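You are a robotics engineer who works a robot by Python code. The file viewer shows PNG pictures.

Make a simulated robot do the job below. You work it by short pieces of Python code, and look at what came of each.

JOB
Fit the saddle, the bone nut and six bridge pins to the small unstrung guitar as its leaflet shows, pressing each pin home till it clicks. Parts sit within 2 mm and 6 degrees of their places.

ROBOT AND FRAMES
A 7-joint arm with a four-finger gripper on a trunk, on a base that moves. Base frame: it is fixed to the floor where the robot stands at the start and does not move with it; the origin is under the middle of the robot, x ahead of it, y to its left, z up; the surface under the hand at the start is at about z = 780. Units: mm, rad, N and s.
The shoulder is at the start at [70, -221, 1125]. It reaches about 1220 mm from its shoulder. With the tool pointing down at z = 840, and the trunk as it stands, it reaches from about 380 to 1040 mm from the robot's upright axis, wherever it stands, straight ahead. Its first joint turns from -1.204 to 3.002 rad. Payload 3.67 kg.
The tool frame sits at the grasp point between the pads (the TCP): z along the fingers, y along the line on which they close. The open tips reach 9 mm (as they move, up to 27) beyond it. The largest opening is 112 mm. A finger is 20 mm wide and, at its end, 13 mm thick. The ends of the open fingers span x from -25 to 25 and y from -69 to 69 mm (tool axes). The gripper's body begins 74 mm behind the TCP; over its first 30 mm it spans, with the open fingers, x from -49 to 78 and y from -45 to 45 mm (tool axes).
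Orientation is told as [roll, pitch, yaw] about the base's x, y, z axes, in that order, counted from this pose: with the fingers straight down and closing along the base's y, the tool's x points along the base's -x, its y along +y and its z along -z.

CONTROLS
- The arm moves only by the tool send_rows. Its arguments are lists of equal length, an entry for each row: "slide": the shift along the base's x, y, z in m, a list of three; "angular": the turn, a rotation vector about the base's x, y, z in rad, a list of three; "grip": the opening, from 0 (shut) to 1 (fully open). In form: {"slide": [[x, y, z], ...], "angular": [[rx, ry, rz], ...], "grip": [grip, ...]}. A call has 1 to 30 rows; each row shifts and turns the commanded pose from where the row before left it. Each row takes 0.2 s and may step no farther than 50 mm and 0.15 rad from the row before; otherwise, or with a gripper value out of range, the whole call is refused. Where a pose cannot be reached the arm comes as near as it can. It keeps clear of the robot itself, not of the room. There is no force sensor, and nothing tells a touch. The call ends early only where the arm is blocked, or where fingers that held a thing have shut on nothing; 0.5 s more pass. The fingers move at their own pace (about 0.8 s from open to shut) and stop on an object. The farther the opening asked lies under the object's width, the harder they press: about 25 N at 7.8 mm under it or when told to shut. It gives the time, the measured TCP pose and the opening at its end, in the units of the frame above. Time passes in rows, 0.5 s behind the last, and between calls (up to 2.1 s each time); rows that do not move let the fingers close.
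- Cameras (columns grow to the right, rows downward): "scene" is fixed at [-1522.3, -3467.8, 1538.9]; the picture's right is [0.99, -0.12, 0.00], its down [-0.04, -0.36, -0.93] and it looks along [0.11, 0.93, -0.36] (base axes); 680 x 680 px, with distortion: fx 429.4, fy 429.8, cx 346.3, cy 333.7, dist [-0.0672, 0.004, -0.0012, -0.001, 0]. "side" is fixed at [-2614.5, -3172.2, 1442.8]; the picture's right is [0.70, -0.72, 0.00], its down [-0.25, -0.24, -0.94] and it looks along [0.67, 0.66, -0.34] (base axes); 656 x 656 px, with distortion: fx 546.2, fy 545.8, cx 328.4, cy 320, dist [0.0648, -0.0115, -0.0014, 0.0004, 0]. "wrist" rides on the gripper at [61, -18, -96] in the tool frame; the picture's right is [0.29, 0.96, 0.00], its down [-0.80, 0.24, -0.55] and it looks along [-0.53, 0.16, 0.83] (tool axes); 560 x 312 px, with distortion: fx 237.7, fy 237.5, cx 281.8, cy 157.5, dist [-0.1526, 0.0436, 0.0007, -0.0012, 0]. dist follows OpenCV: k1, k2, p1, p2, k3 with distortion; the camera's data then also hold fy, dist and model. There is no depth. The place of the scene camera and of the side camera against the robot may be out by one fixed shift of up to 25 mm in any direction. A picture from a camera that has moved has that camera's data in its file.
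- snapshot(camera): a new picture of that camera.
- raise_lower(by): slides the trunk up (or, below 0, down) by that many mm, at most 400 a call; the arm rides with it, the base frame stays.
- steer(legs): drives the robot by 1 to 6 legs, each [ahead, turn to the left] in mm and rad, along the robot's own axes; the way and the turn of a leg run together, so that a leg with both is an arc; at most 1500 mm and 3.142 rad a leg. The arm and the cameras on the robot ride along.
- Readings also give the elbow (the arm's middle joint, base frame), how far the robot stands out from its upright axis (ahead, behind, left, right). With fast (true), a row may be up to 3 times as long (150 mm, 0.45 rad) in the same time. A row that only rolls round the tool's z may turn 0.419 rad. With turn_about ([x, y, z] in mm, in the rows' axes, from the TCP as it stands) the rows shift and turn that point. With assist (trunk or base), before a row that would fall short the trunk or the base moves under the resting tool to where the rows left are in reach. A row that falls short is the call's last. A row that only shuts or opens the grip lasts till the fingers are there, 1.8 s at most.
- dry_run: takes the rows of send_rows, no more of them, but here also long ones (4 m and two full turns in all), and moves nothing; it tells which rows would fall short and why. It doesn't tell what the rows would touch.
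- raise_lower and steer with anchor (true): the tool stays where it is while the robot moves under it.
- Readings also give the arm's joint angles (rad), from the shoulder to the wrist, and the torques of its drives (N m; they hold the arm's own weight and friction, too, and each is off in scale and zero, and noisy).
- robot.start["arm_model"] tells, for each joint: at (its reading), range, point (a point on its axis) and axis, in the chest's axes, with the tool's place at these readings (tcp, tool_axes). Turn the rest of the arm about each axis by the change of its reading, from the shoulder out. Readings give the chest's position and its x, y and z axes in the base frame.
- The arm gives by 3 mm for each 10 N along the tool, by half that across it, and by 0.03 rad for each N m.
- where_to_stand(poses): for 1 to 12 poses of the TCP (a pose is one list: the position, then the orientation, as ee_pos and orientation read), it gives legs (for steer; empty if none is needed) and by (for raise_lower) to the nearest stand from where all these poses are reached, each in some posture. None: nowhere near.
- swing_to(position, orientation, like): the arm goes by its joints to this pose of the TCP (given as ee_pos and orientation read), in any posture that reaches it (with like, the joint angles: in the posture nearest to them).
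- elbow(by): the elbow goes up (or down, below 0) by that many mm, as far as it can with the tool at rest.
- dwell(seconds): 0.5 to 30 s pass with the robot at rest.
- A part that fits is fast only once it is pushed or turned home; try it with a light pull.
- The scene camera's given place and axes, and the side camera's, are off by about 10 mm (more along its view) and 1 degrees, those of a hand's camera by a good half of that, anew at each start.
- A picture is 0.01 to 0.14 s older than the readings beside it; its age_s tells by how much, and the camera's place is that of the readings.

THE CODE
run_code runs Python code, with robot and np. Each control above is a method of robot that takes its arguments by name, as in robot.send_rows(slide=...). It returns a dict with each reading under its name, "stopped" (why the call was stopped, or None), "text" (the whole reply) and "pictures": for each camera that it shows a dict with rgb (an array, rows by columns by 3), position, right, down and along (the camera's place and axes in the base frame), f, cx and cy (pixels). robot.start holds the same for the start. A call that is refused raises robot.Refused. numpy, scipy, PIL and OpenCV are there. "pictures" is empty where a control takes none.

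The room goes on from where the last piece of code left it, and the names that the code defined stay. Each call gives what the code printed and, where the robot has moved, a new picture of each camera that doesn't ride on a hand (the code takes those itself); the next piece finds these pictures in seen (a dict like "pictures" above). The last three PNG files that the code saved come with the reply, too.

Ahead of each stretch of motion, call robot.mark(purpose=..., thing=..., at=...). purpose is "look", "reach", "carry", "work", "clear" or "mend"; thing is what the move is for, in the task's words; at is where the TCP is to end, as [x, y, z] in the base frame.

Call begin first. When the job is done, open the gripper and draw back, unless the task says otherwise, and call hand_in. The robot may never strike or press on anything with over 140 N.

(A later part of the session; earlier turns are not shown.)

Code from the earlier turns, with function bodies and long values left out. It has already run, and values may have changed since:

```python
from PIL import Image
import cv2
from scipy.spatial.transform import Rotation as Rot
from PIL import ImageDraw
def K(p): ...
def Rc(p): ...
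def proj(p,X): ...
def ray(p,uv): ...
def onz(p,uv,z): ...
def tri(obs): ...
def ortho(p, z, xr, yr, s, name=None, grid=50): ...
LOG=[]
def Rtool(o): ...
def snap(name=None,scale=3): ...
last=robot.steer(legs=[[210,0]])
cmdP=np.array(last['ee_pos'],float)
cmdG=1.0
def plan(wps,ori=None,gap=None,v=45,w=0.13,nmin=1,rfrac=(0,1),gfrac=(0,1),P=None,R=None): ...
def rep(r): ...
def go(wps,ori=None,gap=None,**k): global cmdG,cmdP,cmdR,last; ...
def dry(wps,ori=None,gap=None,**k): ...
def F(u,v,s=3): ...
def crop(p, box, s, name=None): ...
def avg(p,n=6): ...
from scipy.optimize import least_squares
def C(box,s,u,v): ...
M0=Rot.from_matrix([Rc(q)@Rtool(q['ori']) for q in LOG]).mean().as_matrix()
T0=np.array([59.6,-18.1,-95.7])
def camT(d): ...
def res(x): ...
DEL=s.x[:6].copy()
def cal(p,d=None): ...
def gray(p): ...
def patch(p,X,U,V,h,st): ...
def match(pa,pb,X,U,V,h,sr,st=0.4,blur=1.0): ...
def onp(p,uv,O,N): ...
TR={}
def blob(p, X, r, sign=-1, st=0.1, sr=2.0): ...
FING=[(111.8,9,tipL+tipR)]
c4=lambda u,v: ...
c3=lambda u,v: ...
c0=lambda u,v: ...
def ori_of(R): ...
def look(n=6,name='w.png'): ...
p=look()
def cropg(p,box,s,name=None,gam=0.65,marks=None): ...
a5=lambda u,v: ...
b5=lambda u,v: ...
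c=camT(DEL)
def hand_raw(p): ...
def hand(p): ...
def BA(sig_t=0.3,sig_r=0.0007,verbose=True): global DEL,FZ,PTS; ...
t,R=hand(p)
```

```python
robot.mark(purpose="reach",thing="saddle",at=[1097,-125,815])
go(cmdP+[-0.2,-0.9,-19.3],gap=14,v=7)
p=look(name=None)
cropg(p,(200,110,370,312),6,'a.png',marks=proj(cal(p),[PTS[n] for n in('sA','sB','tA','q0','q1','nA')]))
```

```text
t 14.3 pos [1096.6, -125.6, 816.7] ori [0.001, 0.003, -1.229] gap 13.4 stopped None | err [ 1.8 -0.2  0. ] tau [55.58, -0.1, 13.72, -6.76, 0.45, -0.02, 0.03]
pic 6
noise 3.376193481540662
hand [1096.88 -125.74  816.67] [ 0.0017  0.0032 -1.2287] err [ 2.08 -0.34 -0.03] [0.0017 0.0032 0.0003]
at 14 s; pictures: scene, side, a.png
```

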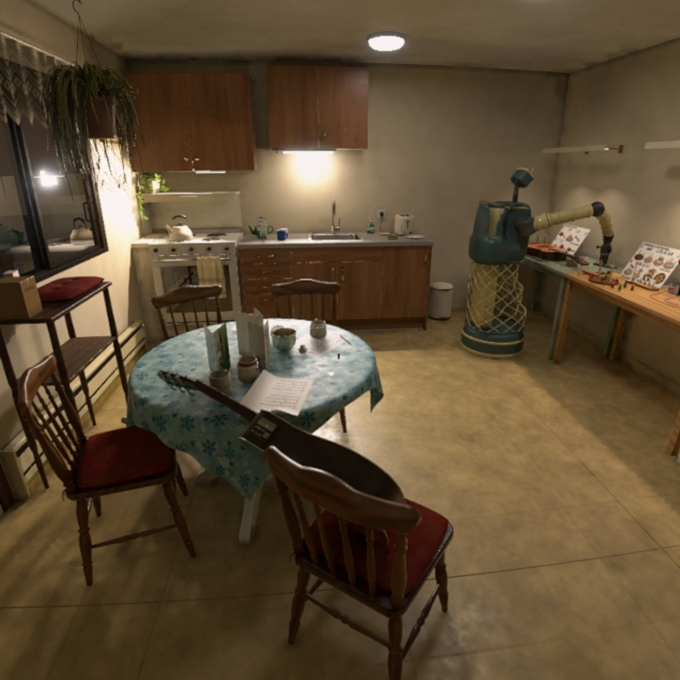

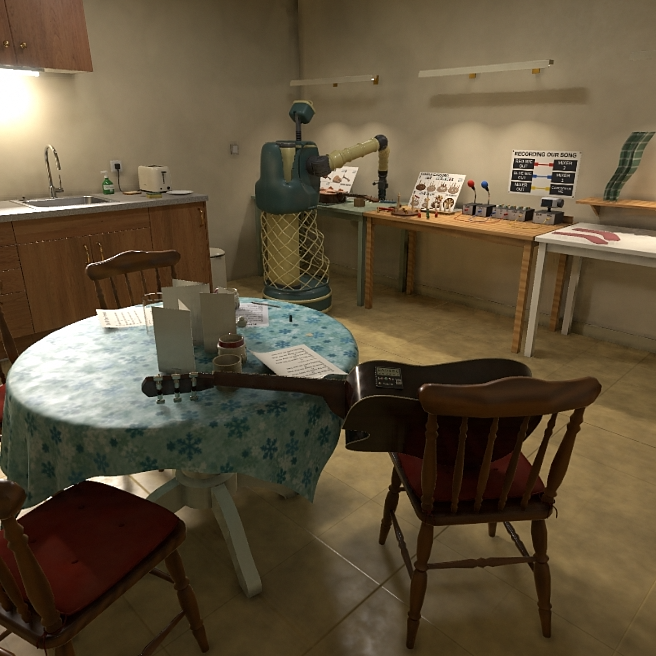

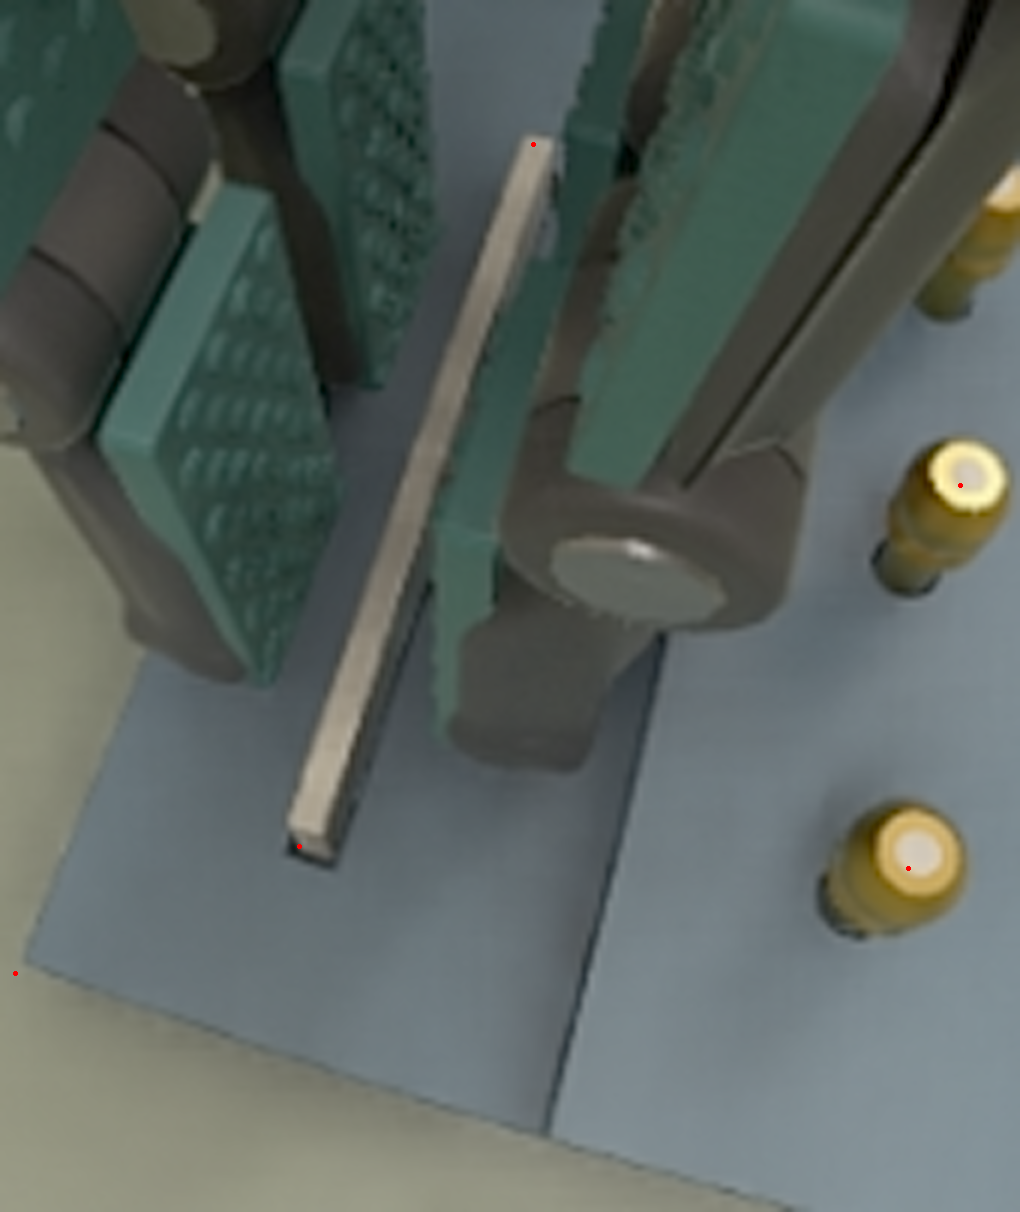

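```python
old=p
p=look(name=None)
print(np.abs(p['rgbf']-old['rgbf']).mean(),old['position'],p['position'])
def avg(p,n=6):
    ps=[robot.snapshot(camera="wrist")['pictures']['wrist'] for _ in range(n)]
    a=[q['rgb'].astype(float) for q in ps]
    print('ages',p['age_s'],[q['age_s'] for q in ps],'diff',np.round([np.std(x-a[-1]) for x in [p['rgb']]+a[:-1]],1))
    p['rgbf']=np.mean(a,0).astype(np.float32); p['rgb']=np.round(p['rgbf']).astype(np.uint8)
cropg(p,(200,180,370,312),9,'a.png');cropg(p,(235,40,335,185),9,'b.png')
```

```text
pic 7
noise 0.7769519480833764
hand [1096.88 -125.74  816.67] [ 0.0017  0.0032 -1.2287] err [ 2.08 -0.34 -0.03] [0.0017 0.0032 0.0003]
2.3811798 [1060.   -76.2  912.5] [1060.   -76.2  912.5]
at 14 s; pictures: a.png, b.png
```

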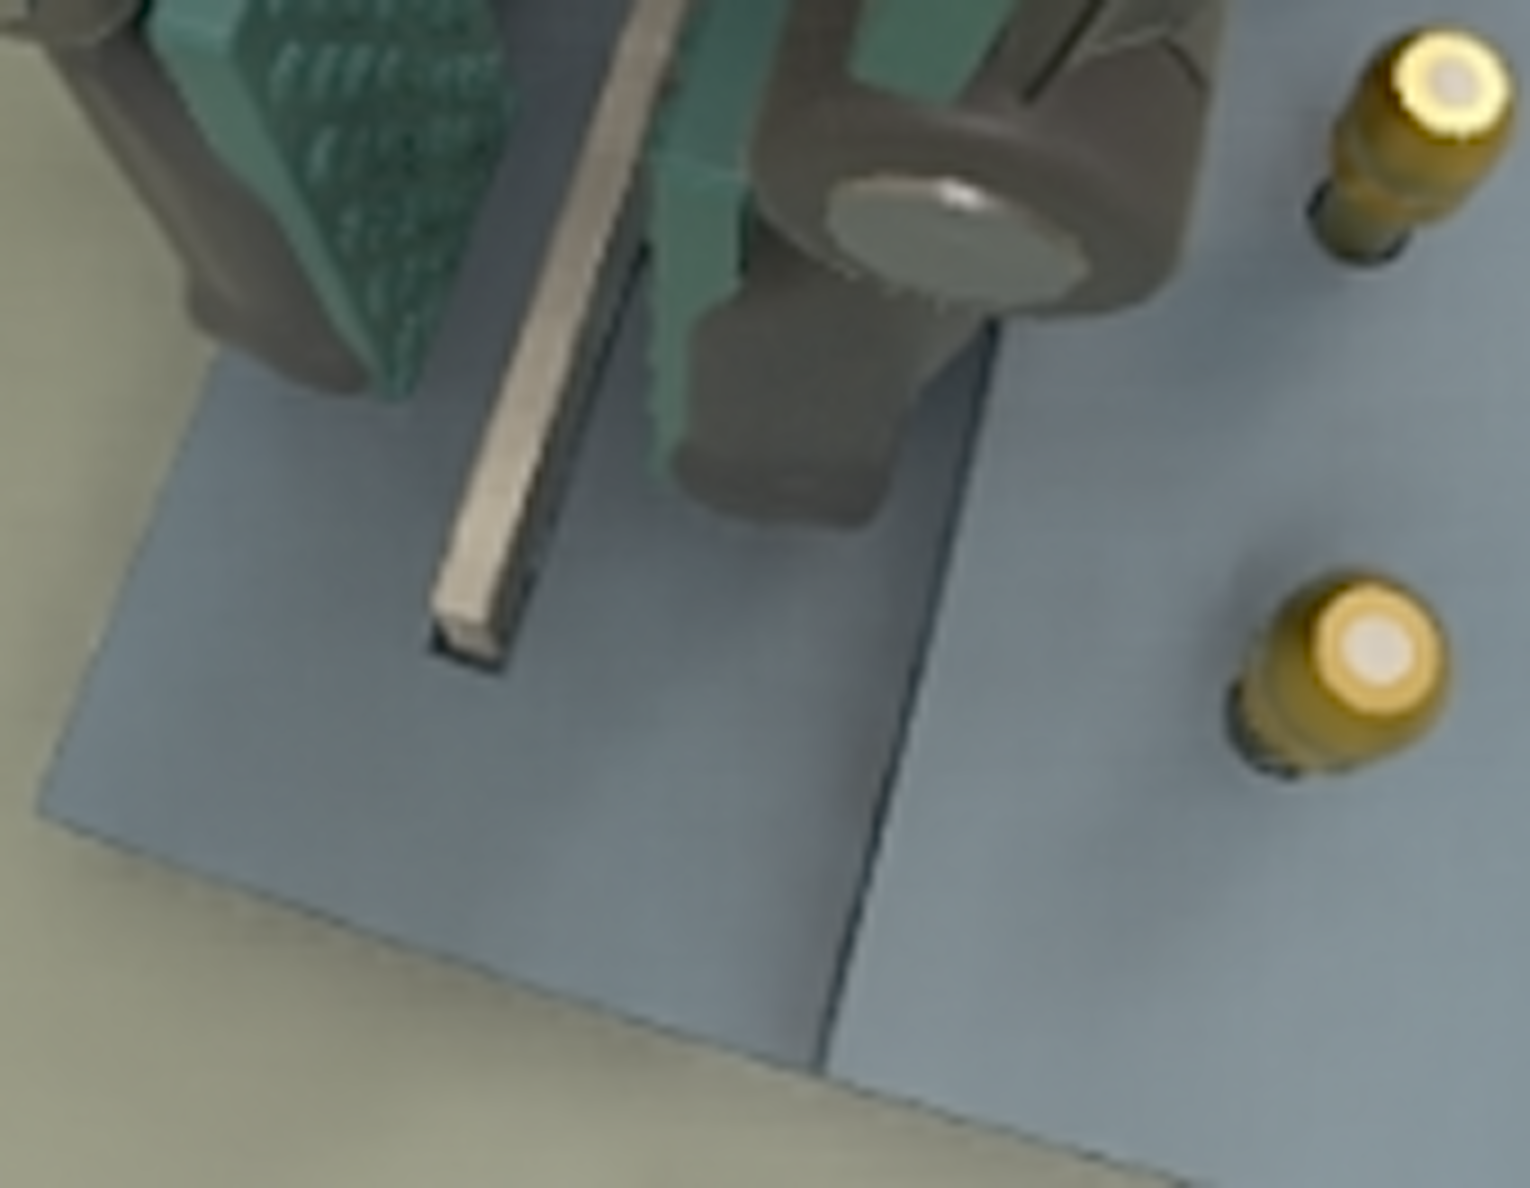

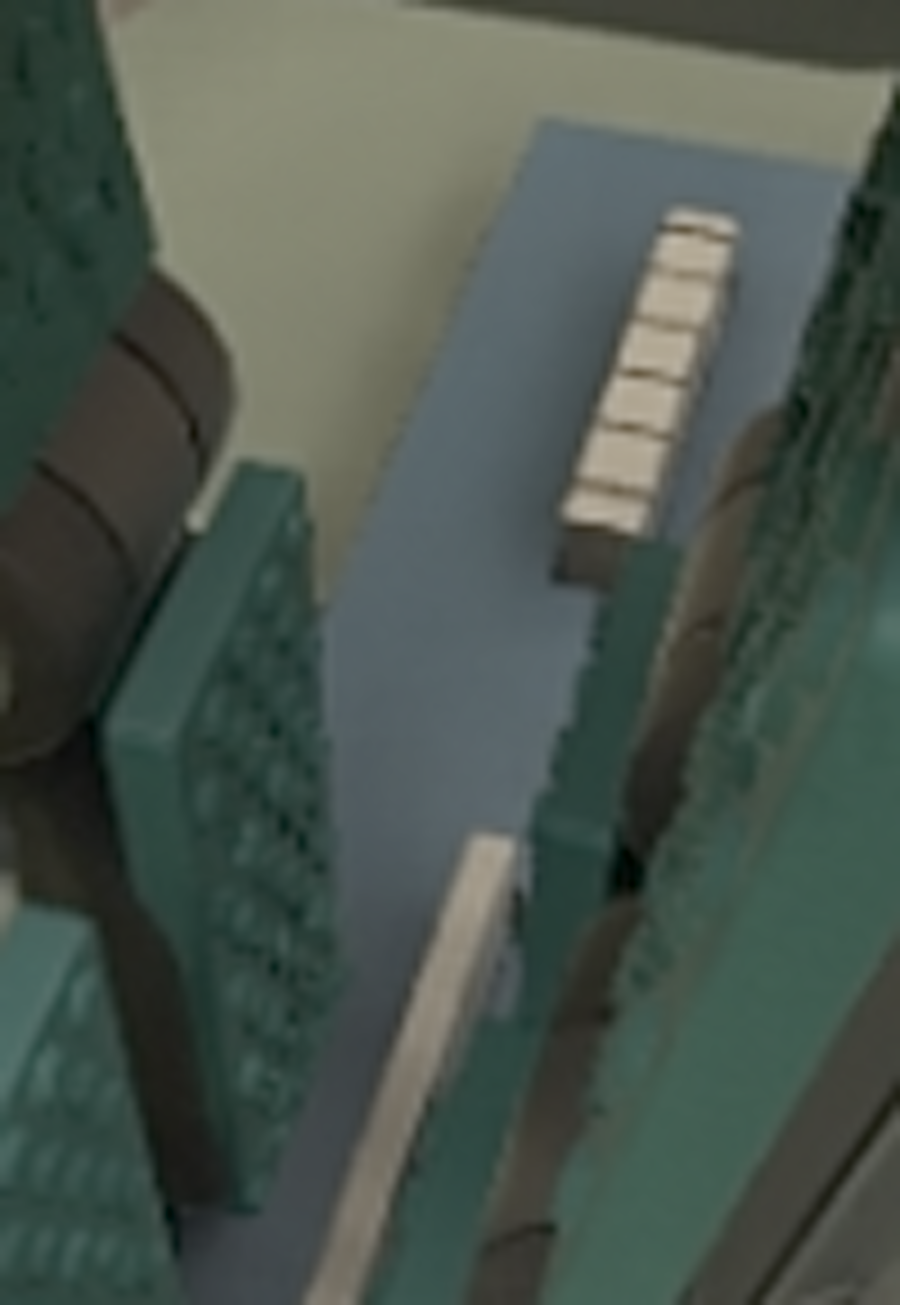

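```python
a7=lambda u,v:C((200,180),9,u,v);b7=lambda u,v:C((235,40),9,u,v)
for n,uv in dict(sA=a7(460,618),sB=b7(497,835),tA=a7(35,812),tB=b7(542,117),tD=a7(824,1074),nA=b7(602,528),nB=b7(703,210),q0=a7(1376,649),q1=a7(1451,83)).items(): TR[n][7]=uv
FING.append((13.6,26.5,[a7(406,404),a7(524,97),b7(258,1215),b7(354,972),a7(646,481),None,None,None]))
BA(sig_t=0.4,verbose='stnqh')
t,R=hand(p);print(t,ori_of(R))
for n in('sA','sB','tA'):print(n,R.T@(PTS[n]-t))
for q in LOG:
    if 'hfix' in q: print(q['id'],np.round(q['hfix'][0]-q['ee'],2),np.round(q['hfix'][0]-(2*q['h0'][0]-q['ee']),2))
```

```text
DEL [-5.7666 -1.2729  3.7612 -0.0003 -0.0029 -0.0058 24.8133  4.8945  8.7637 25.6129 25.8064] 
sd [0.1564 0.142  0.5172 0.0011 0.001  0.0009 0.0892 0.0866 0.4993 0.579  0.5872] rms 0.5833180231918412
pose dev [0.6 1.2 1.2 0.9 1.1 0.7 1.8]
h1 [759.01 322.32 874.03] [0.48 0.98 1.43] {0: [-0.12, -0.07], 1: [0.09, 0.05]}
h2 [770.48 322.31 873.85] [0.49 0.98 1.43] {0: [-0.03, -0.02], 1: [0.02, 0.01]}
sA [1084.8   -91.62  792.77] [0.36 0.31 1.28] {4: [-0.47, 0.25], 0: [-0.26, 0.42], 5: [0.18, -0.05], 7: [-0.07, -0.22]}
sB [1109.01 -159.02  793.94] [0.39 0.45 0.91] {4: [0.06, -0.01], 3: [0.0, 0.11], 0: [0.08, -0.17], 5: [-0.28, -0.06], 7: [0.14, 0.08]}
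tA [1098.05  -70.01  786.29] [0.3  0.3  0.75] {4: [0.1, -0.39], 3: [0.02, 0.02], 0: [0.36, 0.23], 5: [0.0, 0.24], 7: [-0.04, 0.0]}
nA [1119.79 -189.2   793.31] [0.46 0.62 1.  ] {4: [-0.06, 0.04], 3: [-0.07, -0.14], 5: [0.08, -0.07], 7: [0.1, 0.02]}
tB [1160.04 -242.34  786.22] [0.7  0.94 1.09] {4: [-0.06, -0.11], 5: [0.1, 0.06], 7: [-0.02, 0.01]}
tD [1056.93  -84.81  794.12] [0.27 0.29 0.97] {4: [0.21, 0.13], 0: [0.08, -0.27], 5: [-0.05, 0.04], 7: [-0.06, -0.02]}
nB [1134.38 -229.11  793.46] [0.55 0.83 1.03] {4: [0.07, 0.12], 5: [0.06, 0.01], 7: [-0.14, -0.07]}
q0 [1047.62 -111.41  814.15] [0.26 0.31 0.89] {4: [-0.01, 0.11], 5: [-0.08, -0.02], 7: [0.04, -0.04]}
q1 [1057.1  -137.5   814.51] [0.26 0.38 0.87] {4: [-0.02, -0.15], 5: [-0.01, -0.09], 7: [0.07, 0.16]}
[1096.84084646 -125.01468115  816.60199342] [ 0.00157547  0.00327755 -1.22845447]
sA [35.42336555 -0.16581694 23.94533509]
sB [-36.1873599    0.00926841  22.54293825]
tA [51.30797828 19.55384062 30.50747535]
0 [0.41 0.26 0.22] [-0.21 -0.01 -0.61]
1 [0.3  0.24 0.42] [-0.13  0.48  0.51]
2 [-0.71 -0.01 -1.01] [-0.26 -0.39  0.31]
3 [-0.03  0.1   0.37] [ 0.22 -0.42  0.31]
4 [-0.01 -0.85  0.06] [ 0.63 -0.01 -0.1 ]
5 [-0.16  0.24 -0.12] [-0.07 -0.78 -0.12]
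7 [ 0.24  0.59 -0.1 ] [-0.32  0.86 -0.03]
at 14 s; pictures: none, as the robot has not moved
```

```python
def rows(lst):
    # lst of (dxyz mm, gap mm or None)
    global cmdP,cmdG,last
    S=[];G=[]
    for d,g in lst:
        if g is not None: cmdG=g/112
        S.append((np.array(d,float)/1000).tolist());G.append(cmdG);cmdP=cmdP+d
    last=robot.send_rows(slide=S,angular=[[0,0,0]]*len(S),grip=G);rep(last)
    if last['stopped']: print(last['text'])
Z0=[0,0,0]
rows([([0,0,-1.5],None),(Z0,None),(Z0,0),(Z0,0)])
p=look(name=None)
cropg(p,(200,110,370,312),6,'a.png')
robot.mark(purpose="carry",thing="saddle",at=[1097,-125,850])
go(cmdP+[0,0,35],v=14)
p=look(name=None)
cropg(p,(200,110,370,312),6,'b.png')
```

```text
t 15.5 pos [1097.0, -125.1, 813.7] ori [0.001, 0.003, -1.229] gap 3.2 stopped None | err [ 2.2  0.3 -1.5] tau [54.88, -0.9, 13.79, -6.61, 0.49, -0.18, -0.01]
pic 8
ages 0.023 [0.023, 0.023, 0.023, 0.023, 0.023, 0.023] diff [1.1 1.7 1.4 1.9 1.3 1.5]
hand [1096.59 -125.17  814.04] [ 0.0018  0.0029 -1.2288] err [ 1.79  0.23 -1.16] [0.0018 0.0029 0.0002]
t 16.7 pos [1096.5, -126.1, 849.8] ori [0.001, 0.003, -1.229] gap 3.2 stopped None | err [ 1.7 -0.7 -0.4] tau [55.56, -1.59, 14.84, -7.4, 0.64, -0.08, -0.12]
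pic 9
ages 0.043 [0.043, 0.043, 0.043, 0.043, 0.043, 0.043] diff [4.8 3.4 7.1 4.3 4.8 3.8]
hand [1096.48 -125.09  850.02] [ 0.0012  0.003  -1.229 ] err [ 1.68  0.31 -0.18] [ 0.0012  0.003  -0.    ]
at 17 s; pictures: scene, side, a.png, b.png
```

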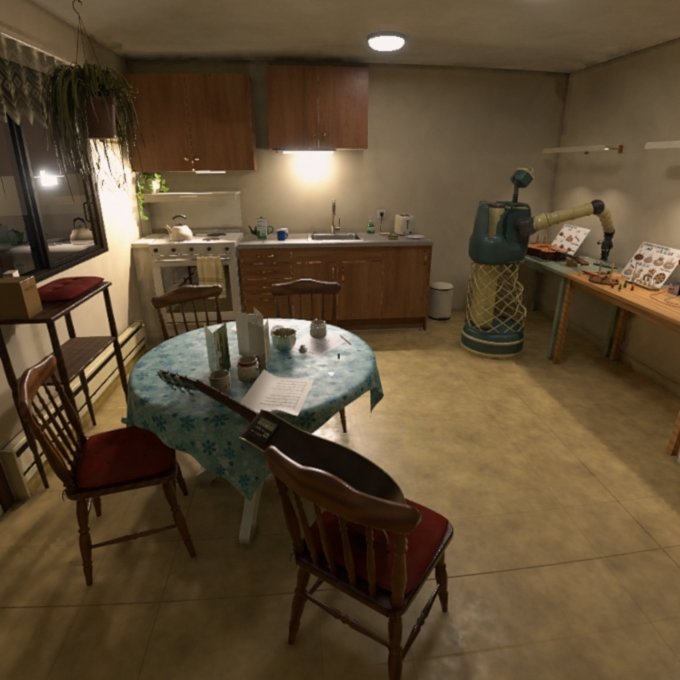

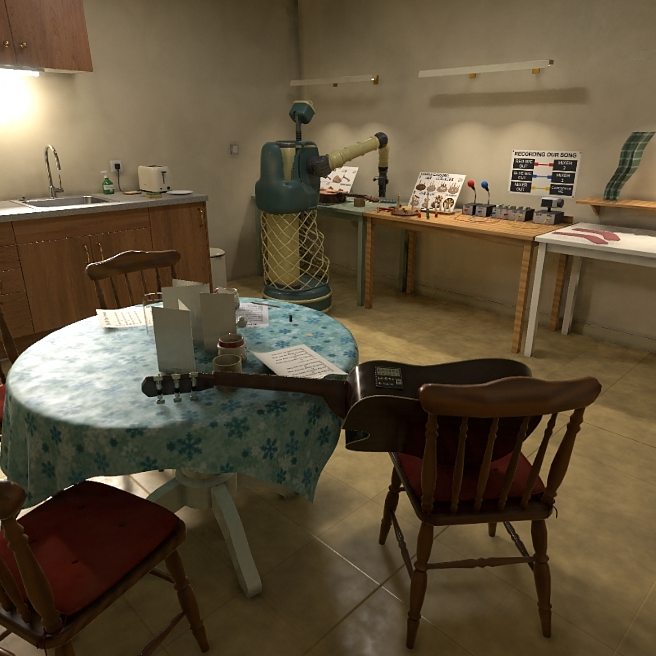

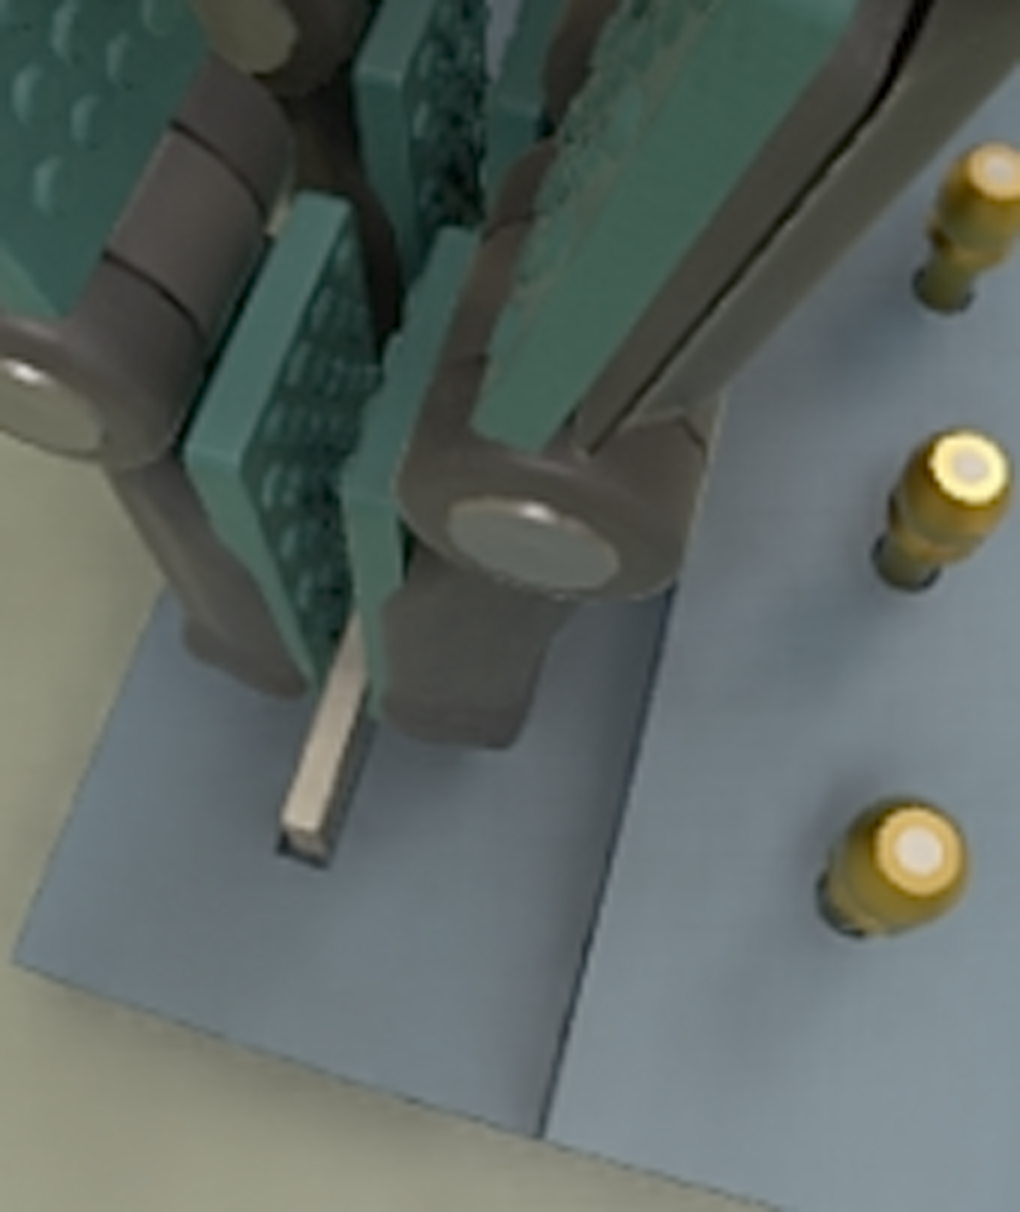

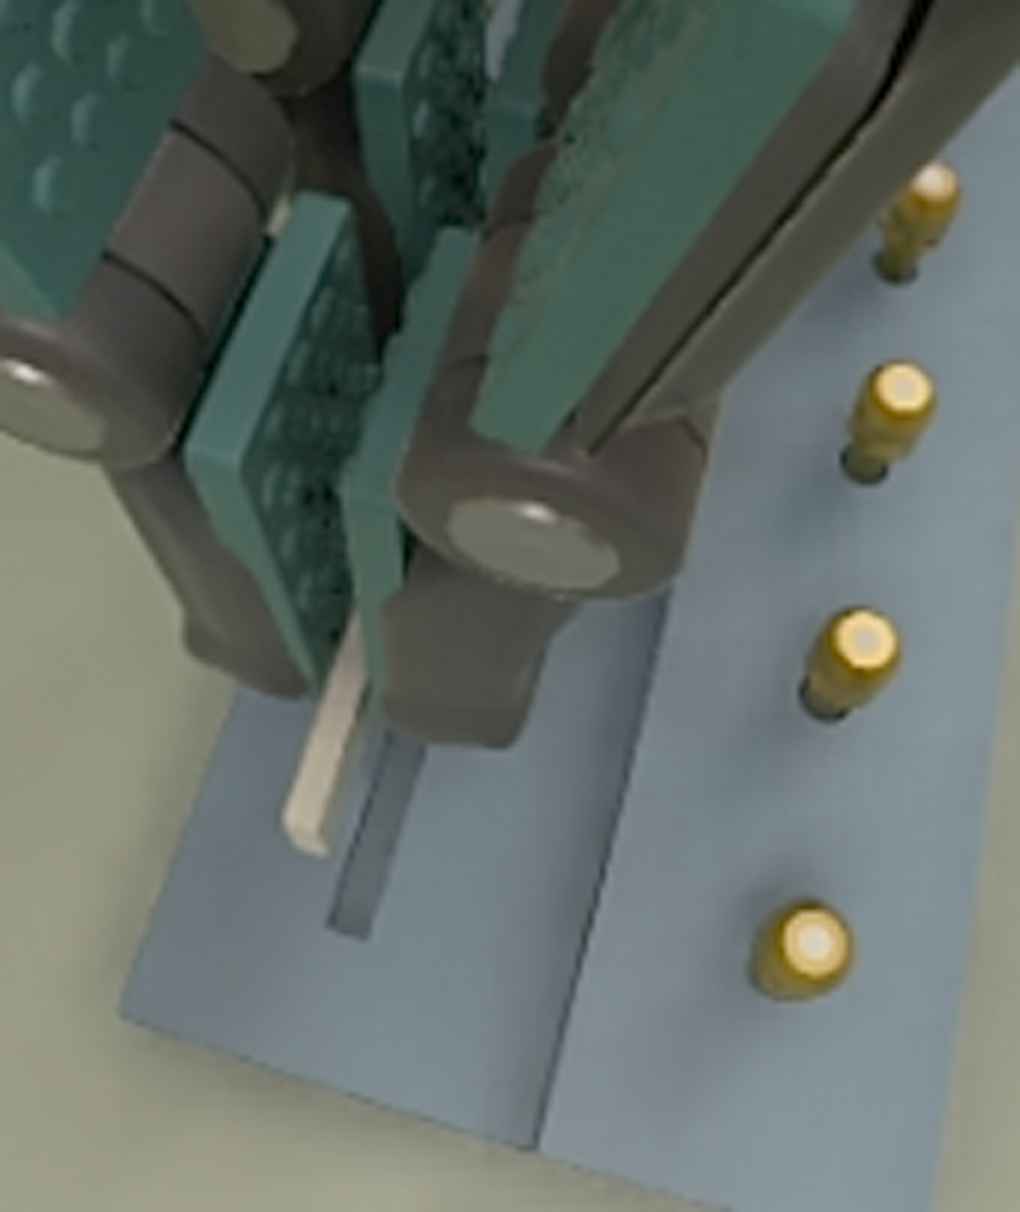

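```python
ortho(cal(LOG[1]),874,(720,830),(280,350),10,'b.png',grid=10)
c=camT(DEL)
print((np.array([559,311])-proj(c,[[x,y,86] for x in(-2,35,72) for y in(40,55)])))
robot.mark(purpose="carry",thing="saddle",at=[776,308,905])
W=[[1060,-85,925],[930,110,975],[810,268,960]]
dry(W,[0,0,-0.015])
go(W,[0,0,-0.015])
print(last['text'])
p=look()
ortho(cal(p),874,(720,830),(280,350),10,'a.png',grid=10)
```

```text
[[227.13099709 203.46731697]
 [210.31135038 198.30325846]
 [208.3501628  248.16940824]
 [190.43397418 241.69143099]
 [187.13280612 299.67061103]
 [168.15177428 291.64732   ]]
14 every row is in reach
t 20.0 pos [811.9, 268.4, 960.0] ori [0.005, 0.002, -0.015] gap 3.2 stopped None | err [1.9 0.4 0. ] tau [44.21, 9.67, 16.69, -6.97, 0.46, -0.06, 0.05]
time_s: 20.0
ee_pos: [811.9, 268.4, 960.0]
orientation: [0.005, 0.002, -0.015]
finger_gap: 3.2
joint angles: [2.1, -0.035, 1.126, 1.676, -1.028, -1.114, 1.478]
joint torques: [44.21, 9.67, 16.69, -6.97, 0.46, -0.06, 0.05]
elbow: [733.9, -167.3, 1371.4]
joints allow a turn about the tool's z of: [1.745, -4.538]
trunk travel left (down, up): [-573.0, 267.0]
robot x, y, heading: [207.7, -0.9, 0.008]
stands out: [655.0, 280.0, 317.0, 300.0]
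chest position: [207.7, -0.4, 1126.0]
chest axes: [[1.0, 0.005, -0.0001], [-0.005, 1.0, 0.0002], [0.0001, -0.0002, 1.0]]
pic 10
ages 0.021 [0.021, 0.021, 0.021, 0.021, 0.021, 0.021] diff [1.9 1.1 1.5 1.2 1.5 1.4]
hand [811.75 267.49 959.59] [ 0.0045  0.0018 -0.0141] err [ 1.75 -0.51 -0.41] [0.0045 0.0018 0.0009]
at 20 s; pictures: scene, side, b.png, w.png, a.png
```

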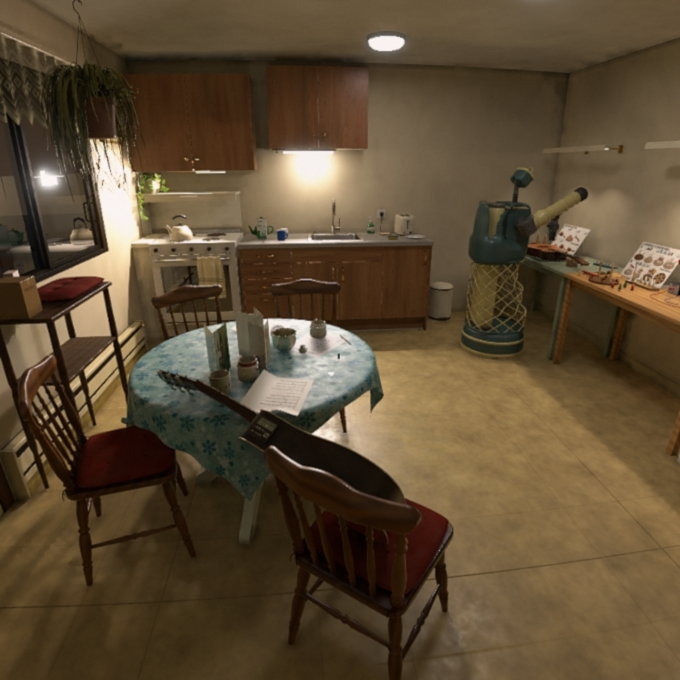

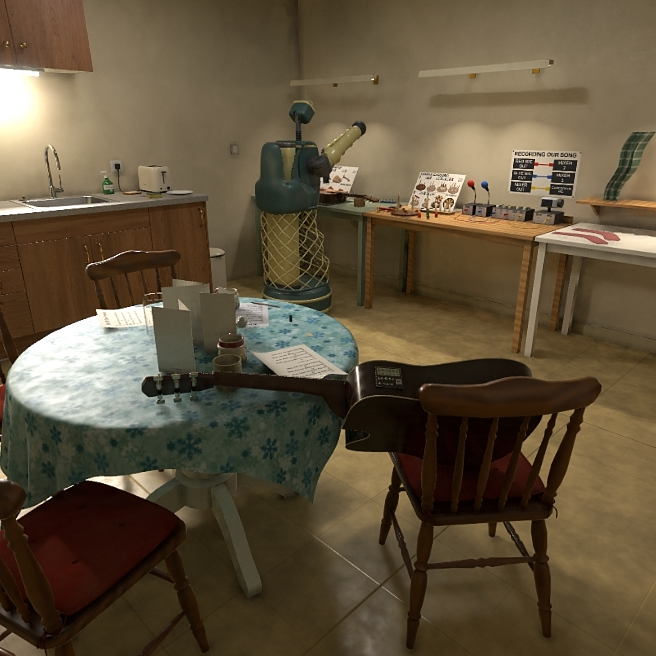

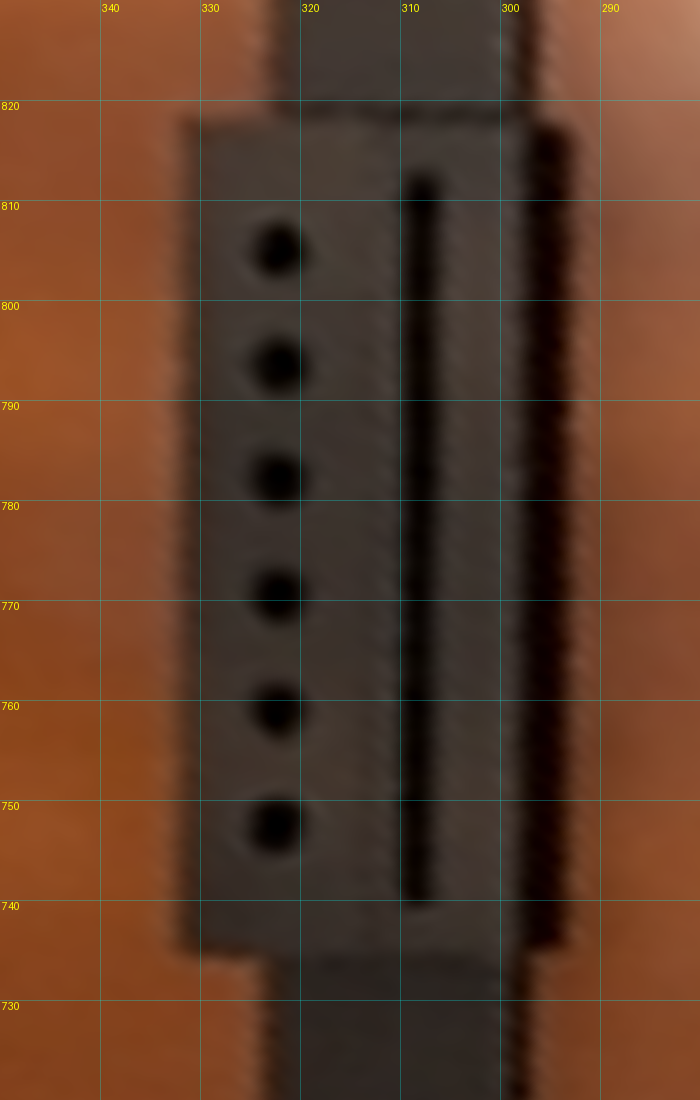

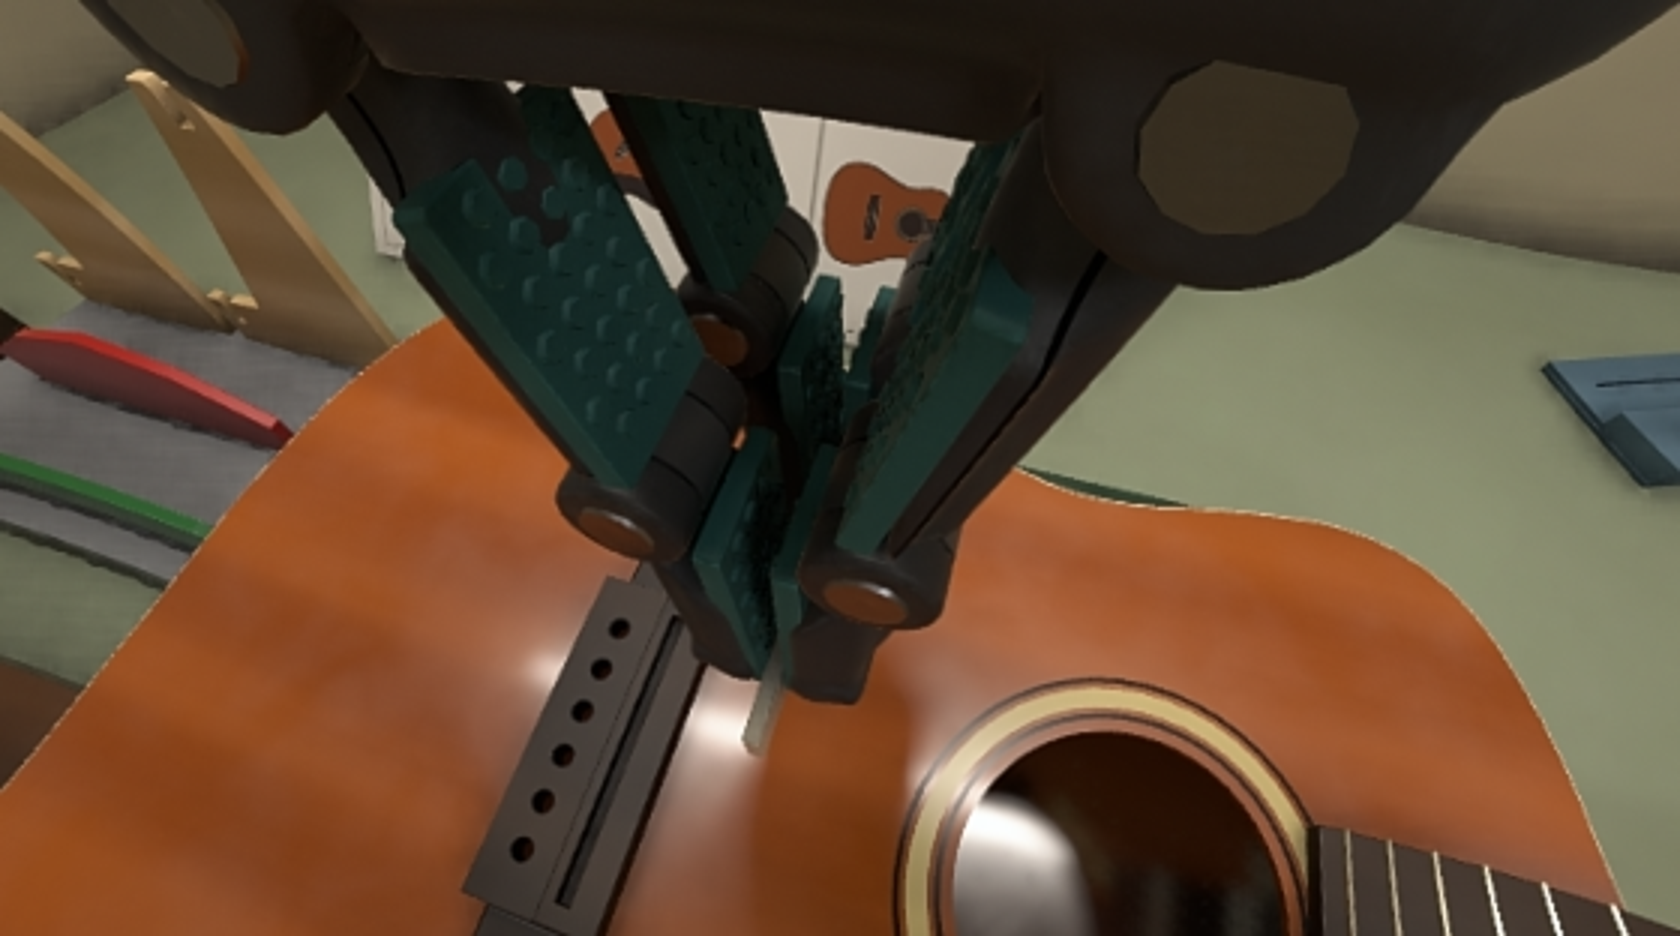

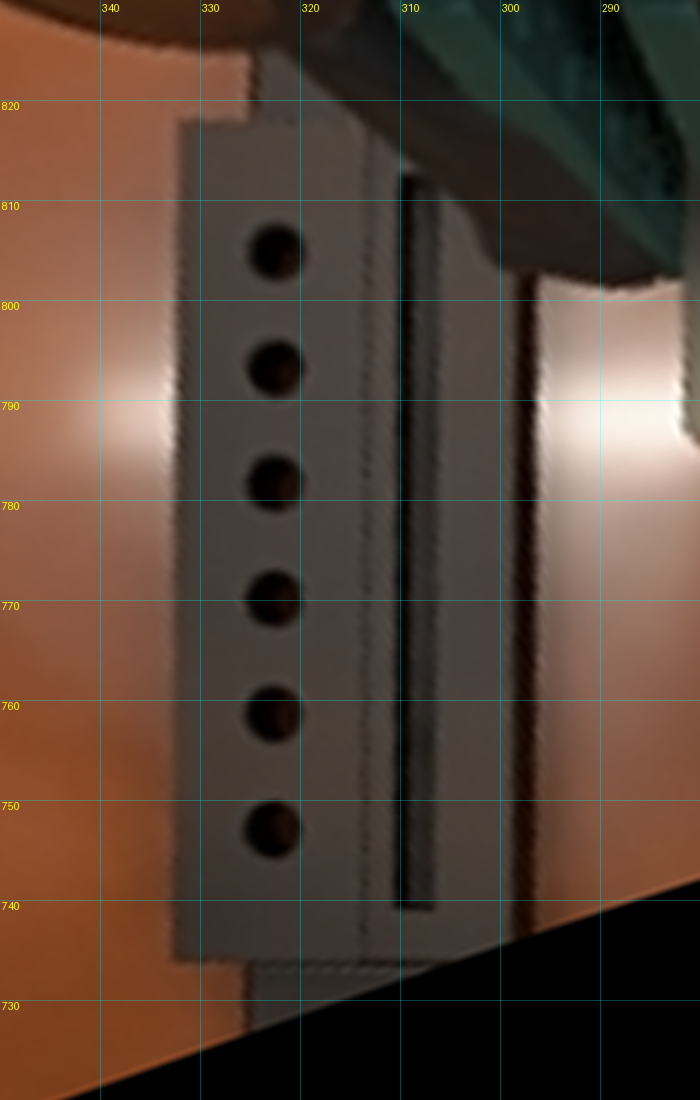

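```python
for k in range(6):
    X=[747+11.56*k,322.6-0.06*k,874]
    TR['h%d'%k][10]=blob(p,X,2.9)
TR['tA'][10]=F(1549,361)
BA(sig_t=0.4,verbose='htd')
def orthog(p,z,xr,yr,s,name=None,grid=5,gam=0.6):
    q=cal(p);q['rgb']=(255*(p.get('rgbf',p['rgb'])/255.)**gam).astype(np.uint8);return ortho(q,z,xr,yr,s,name,grid)
orthog(p,874,(728,765),(295,335),25,'a.png')
orthog(p,874,(785,822),(295,335),25,'b.png')
c=camT(DEL)
cropg(LOG[9],(235,205,280,260),22,'c.png',marks=proj(c,[[35.7,y,z] for y in(-1.5,1.5) for z in(21.2,31)]+[[24.8,y,26] for y in(-1.6,1.6)]))
```

```text
DEL [-5.7759 -1.2928  3.7272 -0.0003 -0.0031 -0.0057 24.8132  4.8944  8.7321 25.5914 25.7851] 
sd [0.151  0.1351 0.516  0.0011 0.0009 0.0008 0.0892 0.0866 0.4996 0.5803 0.5884] rms 0.5551042185535727
pose dev [0.6 1.4 1.3 1.  1.1 0.6 1.9 0.6]
h0 [747.29 322.7  873.71] [0.36 0.86 1.7 ] {1: [0.02, -0.07], 10: [-0.01, 0.03]}
h1 [758.86 322.5  874.03] [0.34 0.63 1.2 ] {0: [-0.08, -0.08], 1: [0.11, 0.02], 10: [-0.02, 0.02]}
h2 [770.4  322.55 873.78] [0.35 0.64 1.21] {0: [-0.0, -0.01], 1: [0.02, 0.04], 10: [-0.01, -0.01]}
h3 [781.98 322.5  873.77] [0.38 0.77 1.52] {1: [0.0, 0.01], 10: [-0.0, -0.0]}
h4 [793.47 322.51 873.58] [0.41 0.74 1.44] {1: [0.01, 0.06], 10: [-0.01, -0.03]}
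h5 [804.91 322.11 874.2 ] [0.44 0.7  1.36] {1: [0.0, 0.02], 10: [-0.0, -0.01]}
d0 [774.87  83.05 872.67] [0.38 0.34 1.22] {0: [0.06, 0.02], 1: [-0.05, -0.01]}
d1 [784.53  40.36 872.87] [0.41 0.35 1.23] {0: [-0.02, -0.0], 1: [0.02, 0.0]}
tA [1098.04  -69.98  786.23] [0.3  0.29 0.72] {4: [0.1, -0.39], 3: [0.03, 0.01], 0: [0.34, 0.23], 5: [-0.01, 0.24], 7: [-0.04, 0.0], 10: [0.01, 0.05]}
tB [1160.09 -242.36  786.16] [0.7  0.93 1.08] {4: [-0.06, -0.11], 5: [0.1, 0.06], 7: [-0.02, 0.01]}
tD [1056.91  -84.79  794.05] [0.26 0.28 0.96] {4: [0.21, 0.13], 0: [0.06, -0.28], 5: [-0.05, 0.04], 7: [-0.06, -0.02]}
at 20 s; pictures: a.png, b.png, c.png
```

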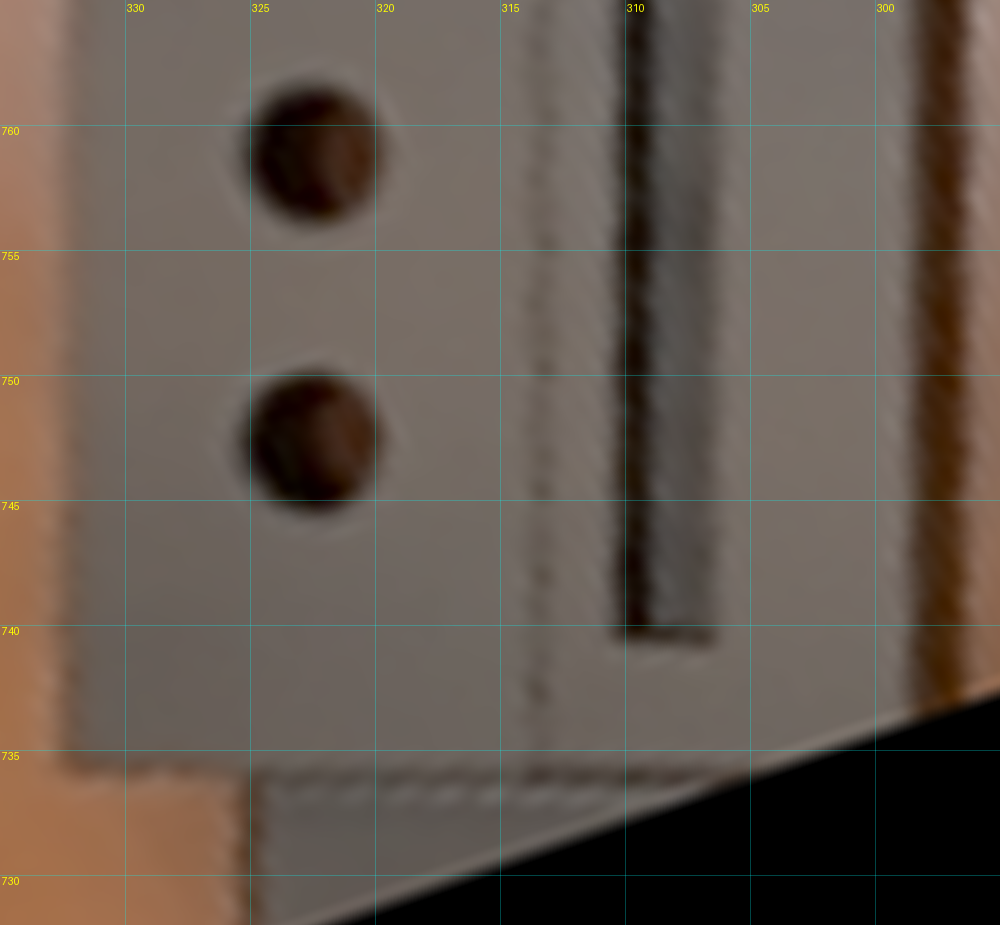

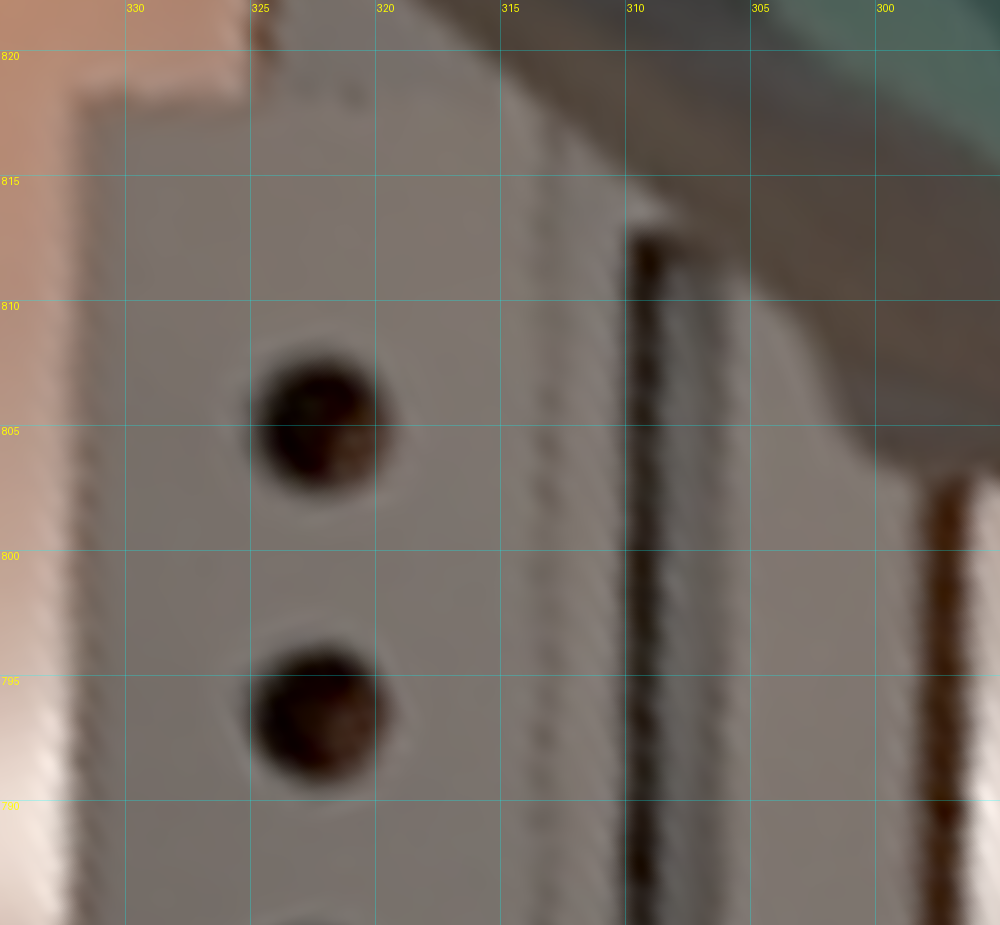

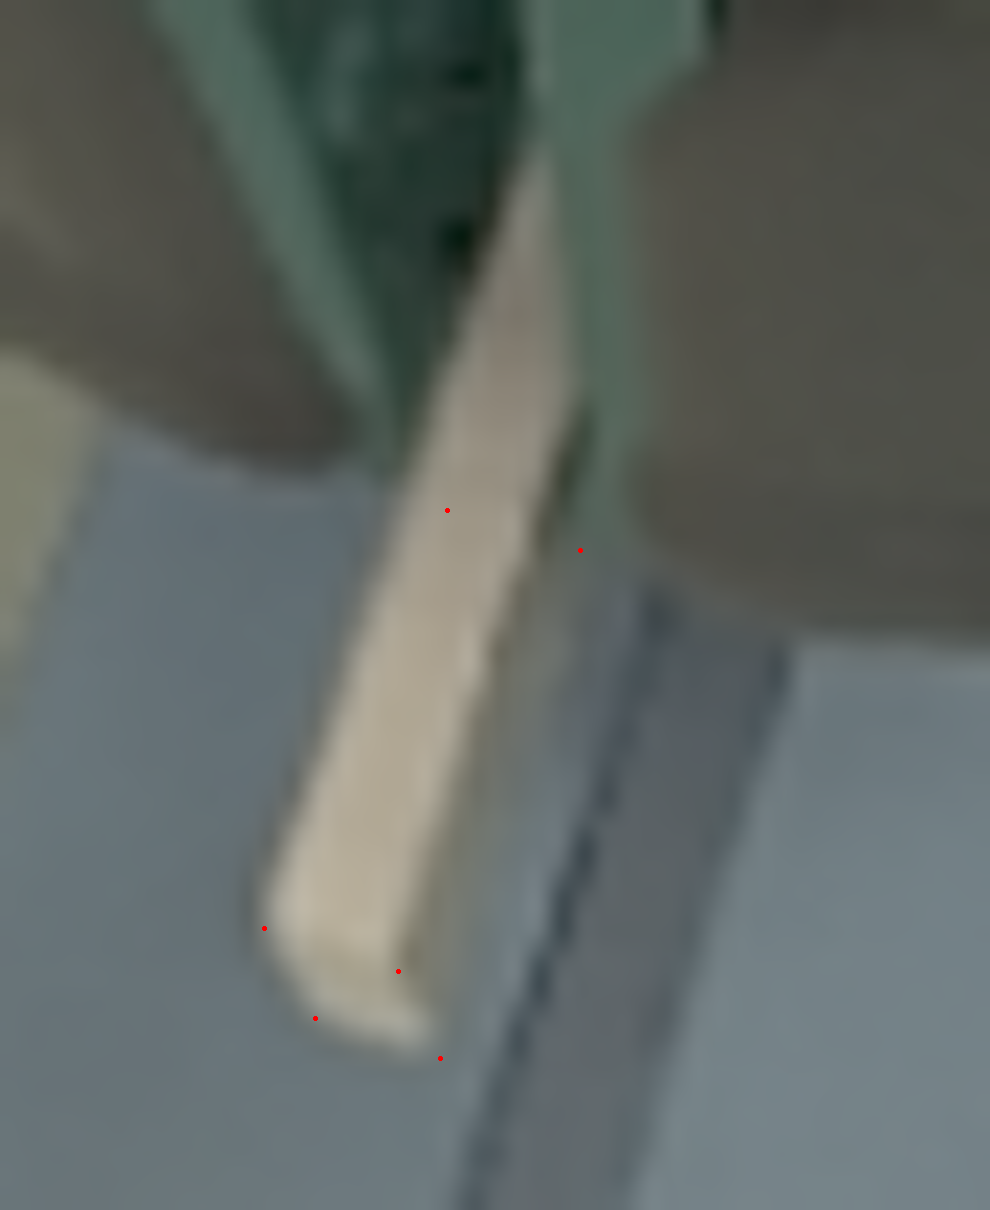

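```python
OFF=np.array([1.8,-0.2,-0.4]);OFO=np.array([0.004,0.002,0.001])
T=np.array([775.7,308.25,908.5])
go([T-OFF+[6,-7,20],T-OFF],np.array([0,0,-0.006])-OFO,v=15)
p=look(name=None)
t,R=hand(p)
slotN=[[739.1,310.5,873.8],[739.1,306.4,873.8]]
cropg(p,(195,195,305,285),12,'a.png',marks=np.r_[proj(cal(p),slotN+[PTS['h0']]),proj(c,[[35.7,y,31] for y in(-1.5,1.5)])])
orthog(p,873.8,(728,765),(295,335),25,'b.png')
```

```text
t 22.1 pos [777.5, 309.4, 906.4] ori [0.003, 0.005, -0.005] gap 3.2 stopped None | err [ 3.6  0.9 -2.5] tau [43.65, 12.62, 15.96, -6.27, 0.6, -0.05, -0.14]
pic 11
ages 0.027 [0.027, 0.027, 0.027, 0.027, 0.027, 0.027] diff [4.1 3.1 2.9 1.1 1.1 3.7]
hand [776.54 309.39 906.76] [ 0.003   0.0036 -0.0051] err [ 2.64  0.94 -2.14] [0.007  0.0056 0.0019]
at 22 s; pictures: scene, side, a.png, b.png
```

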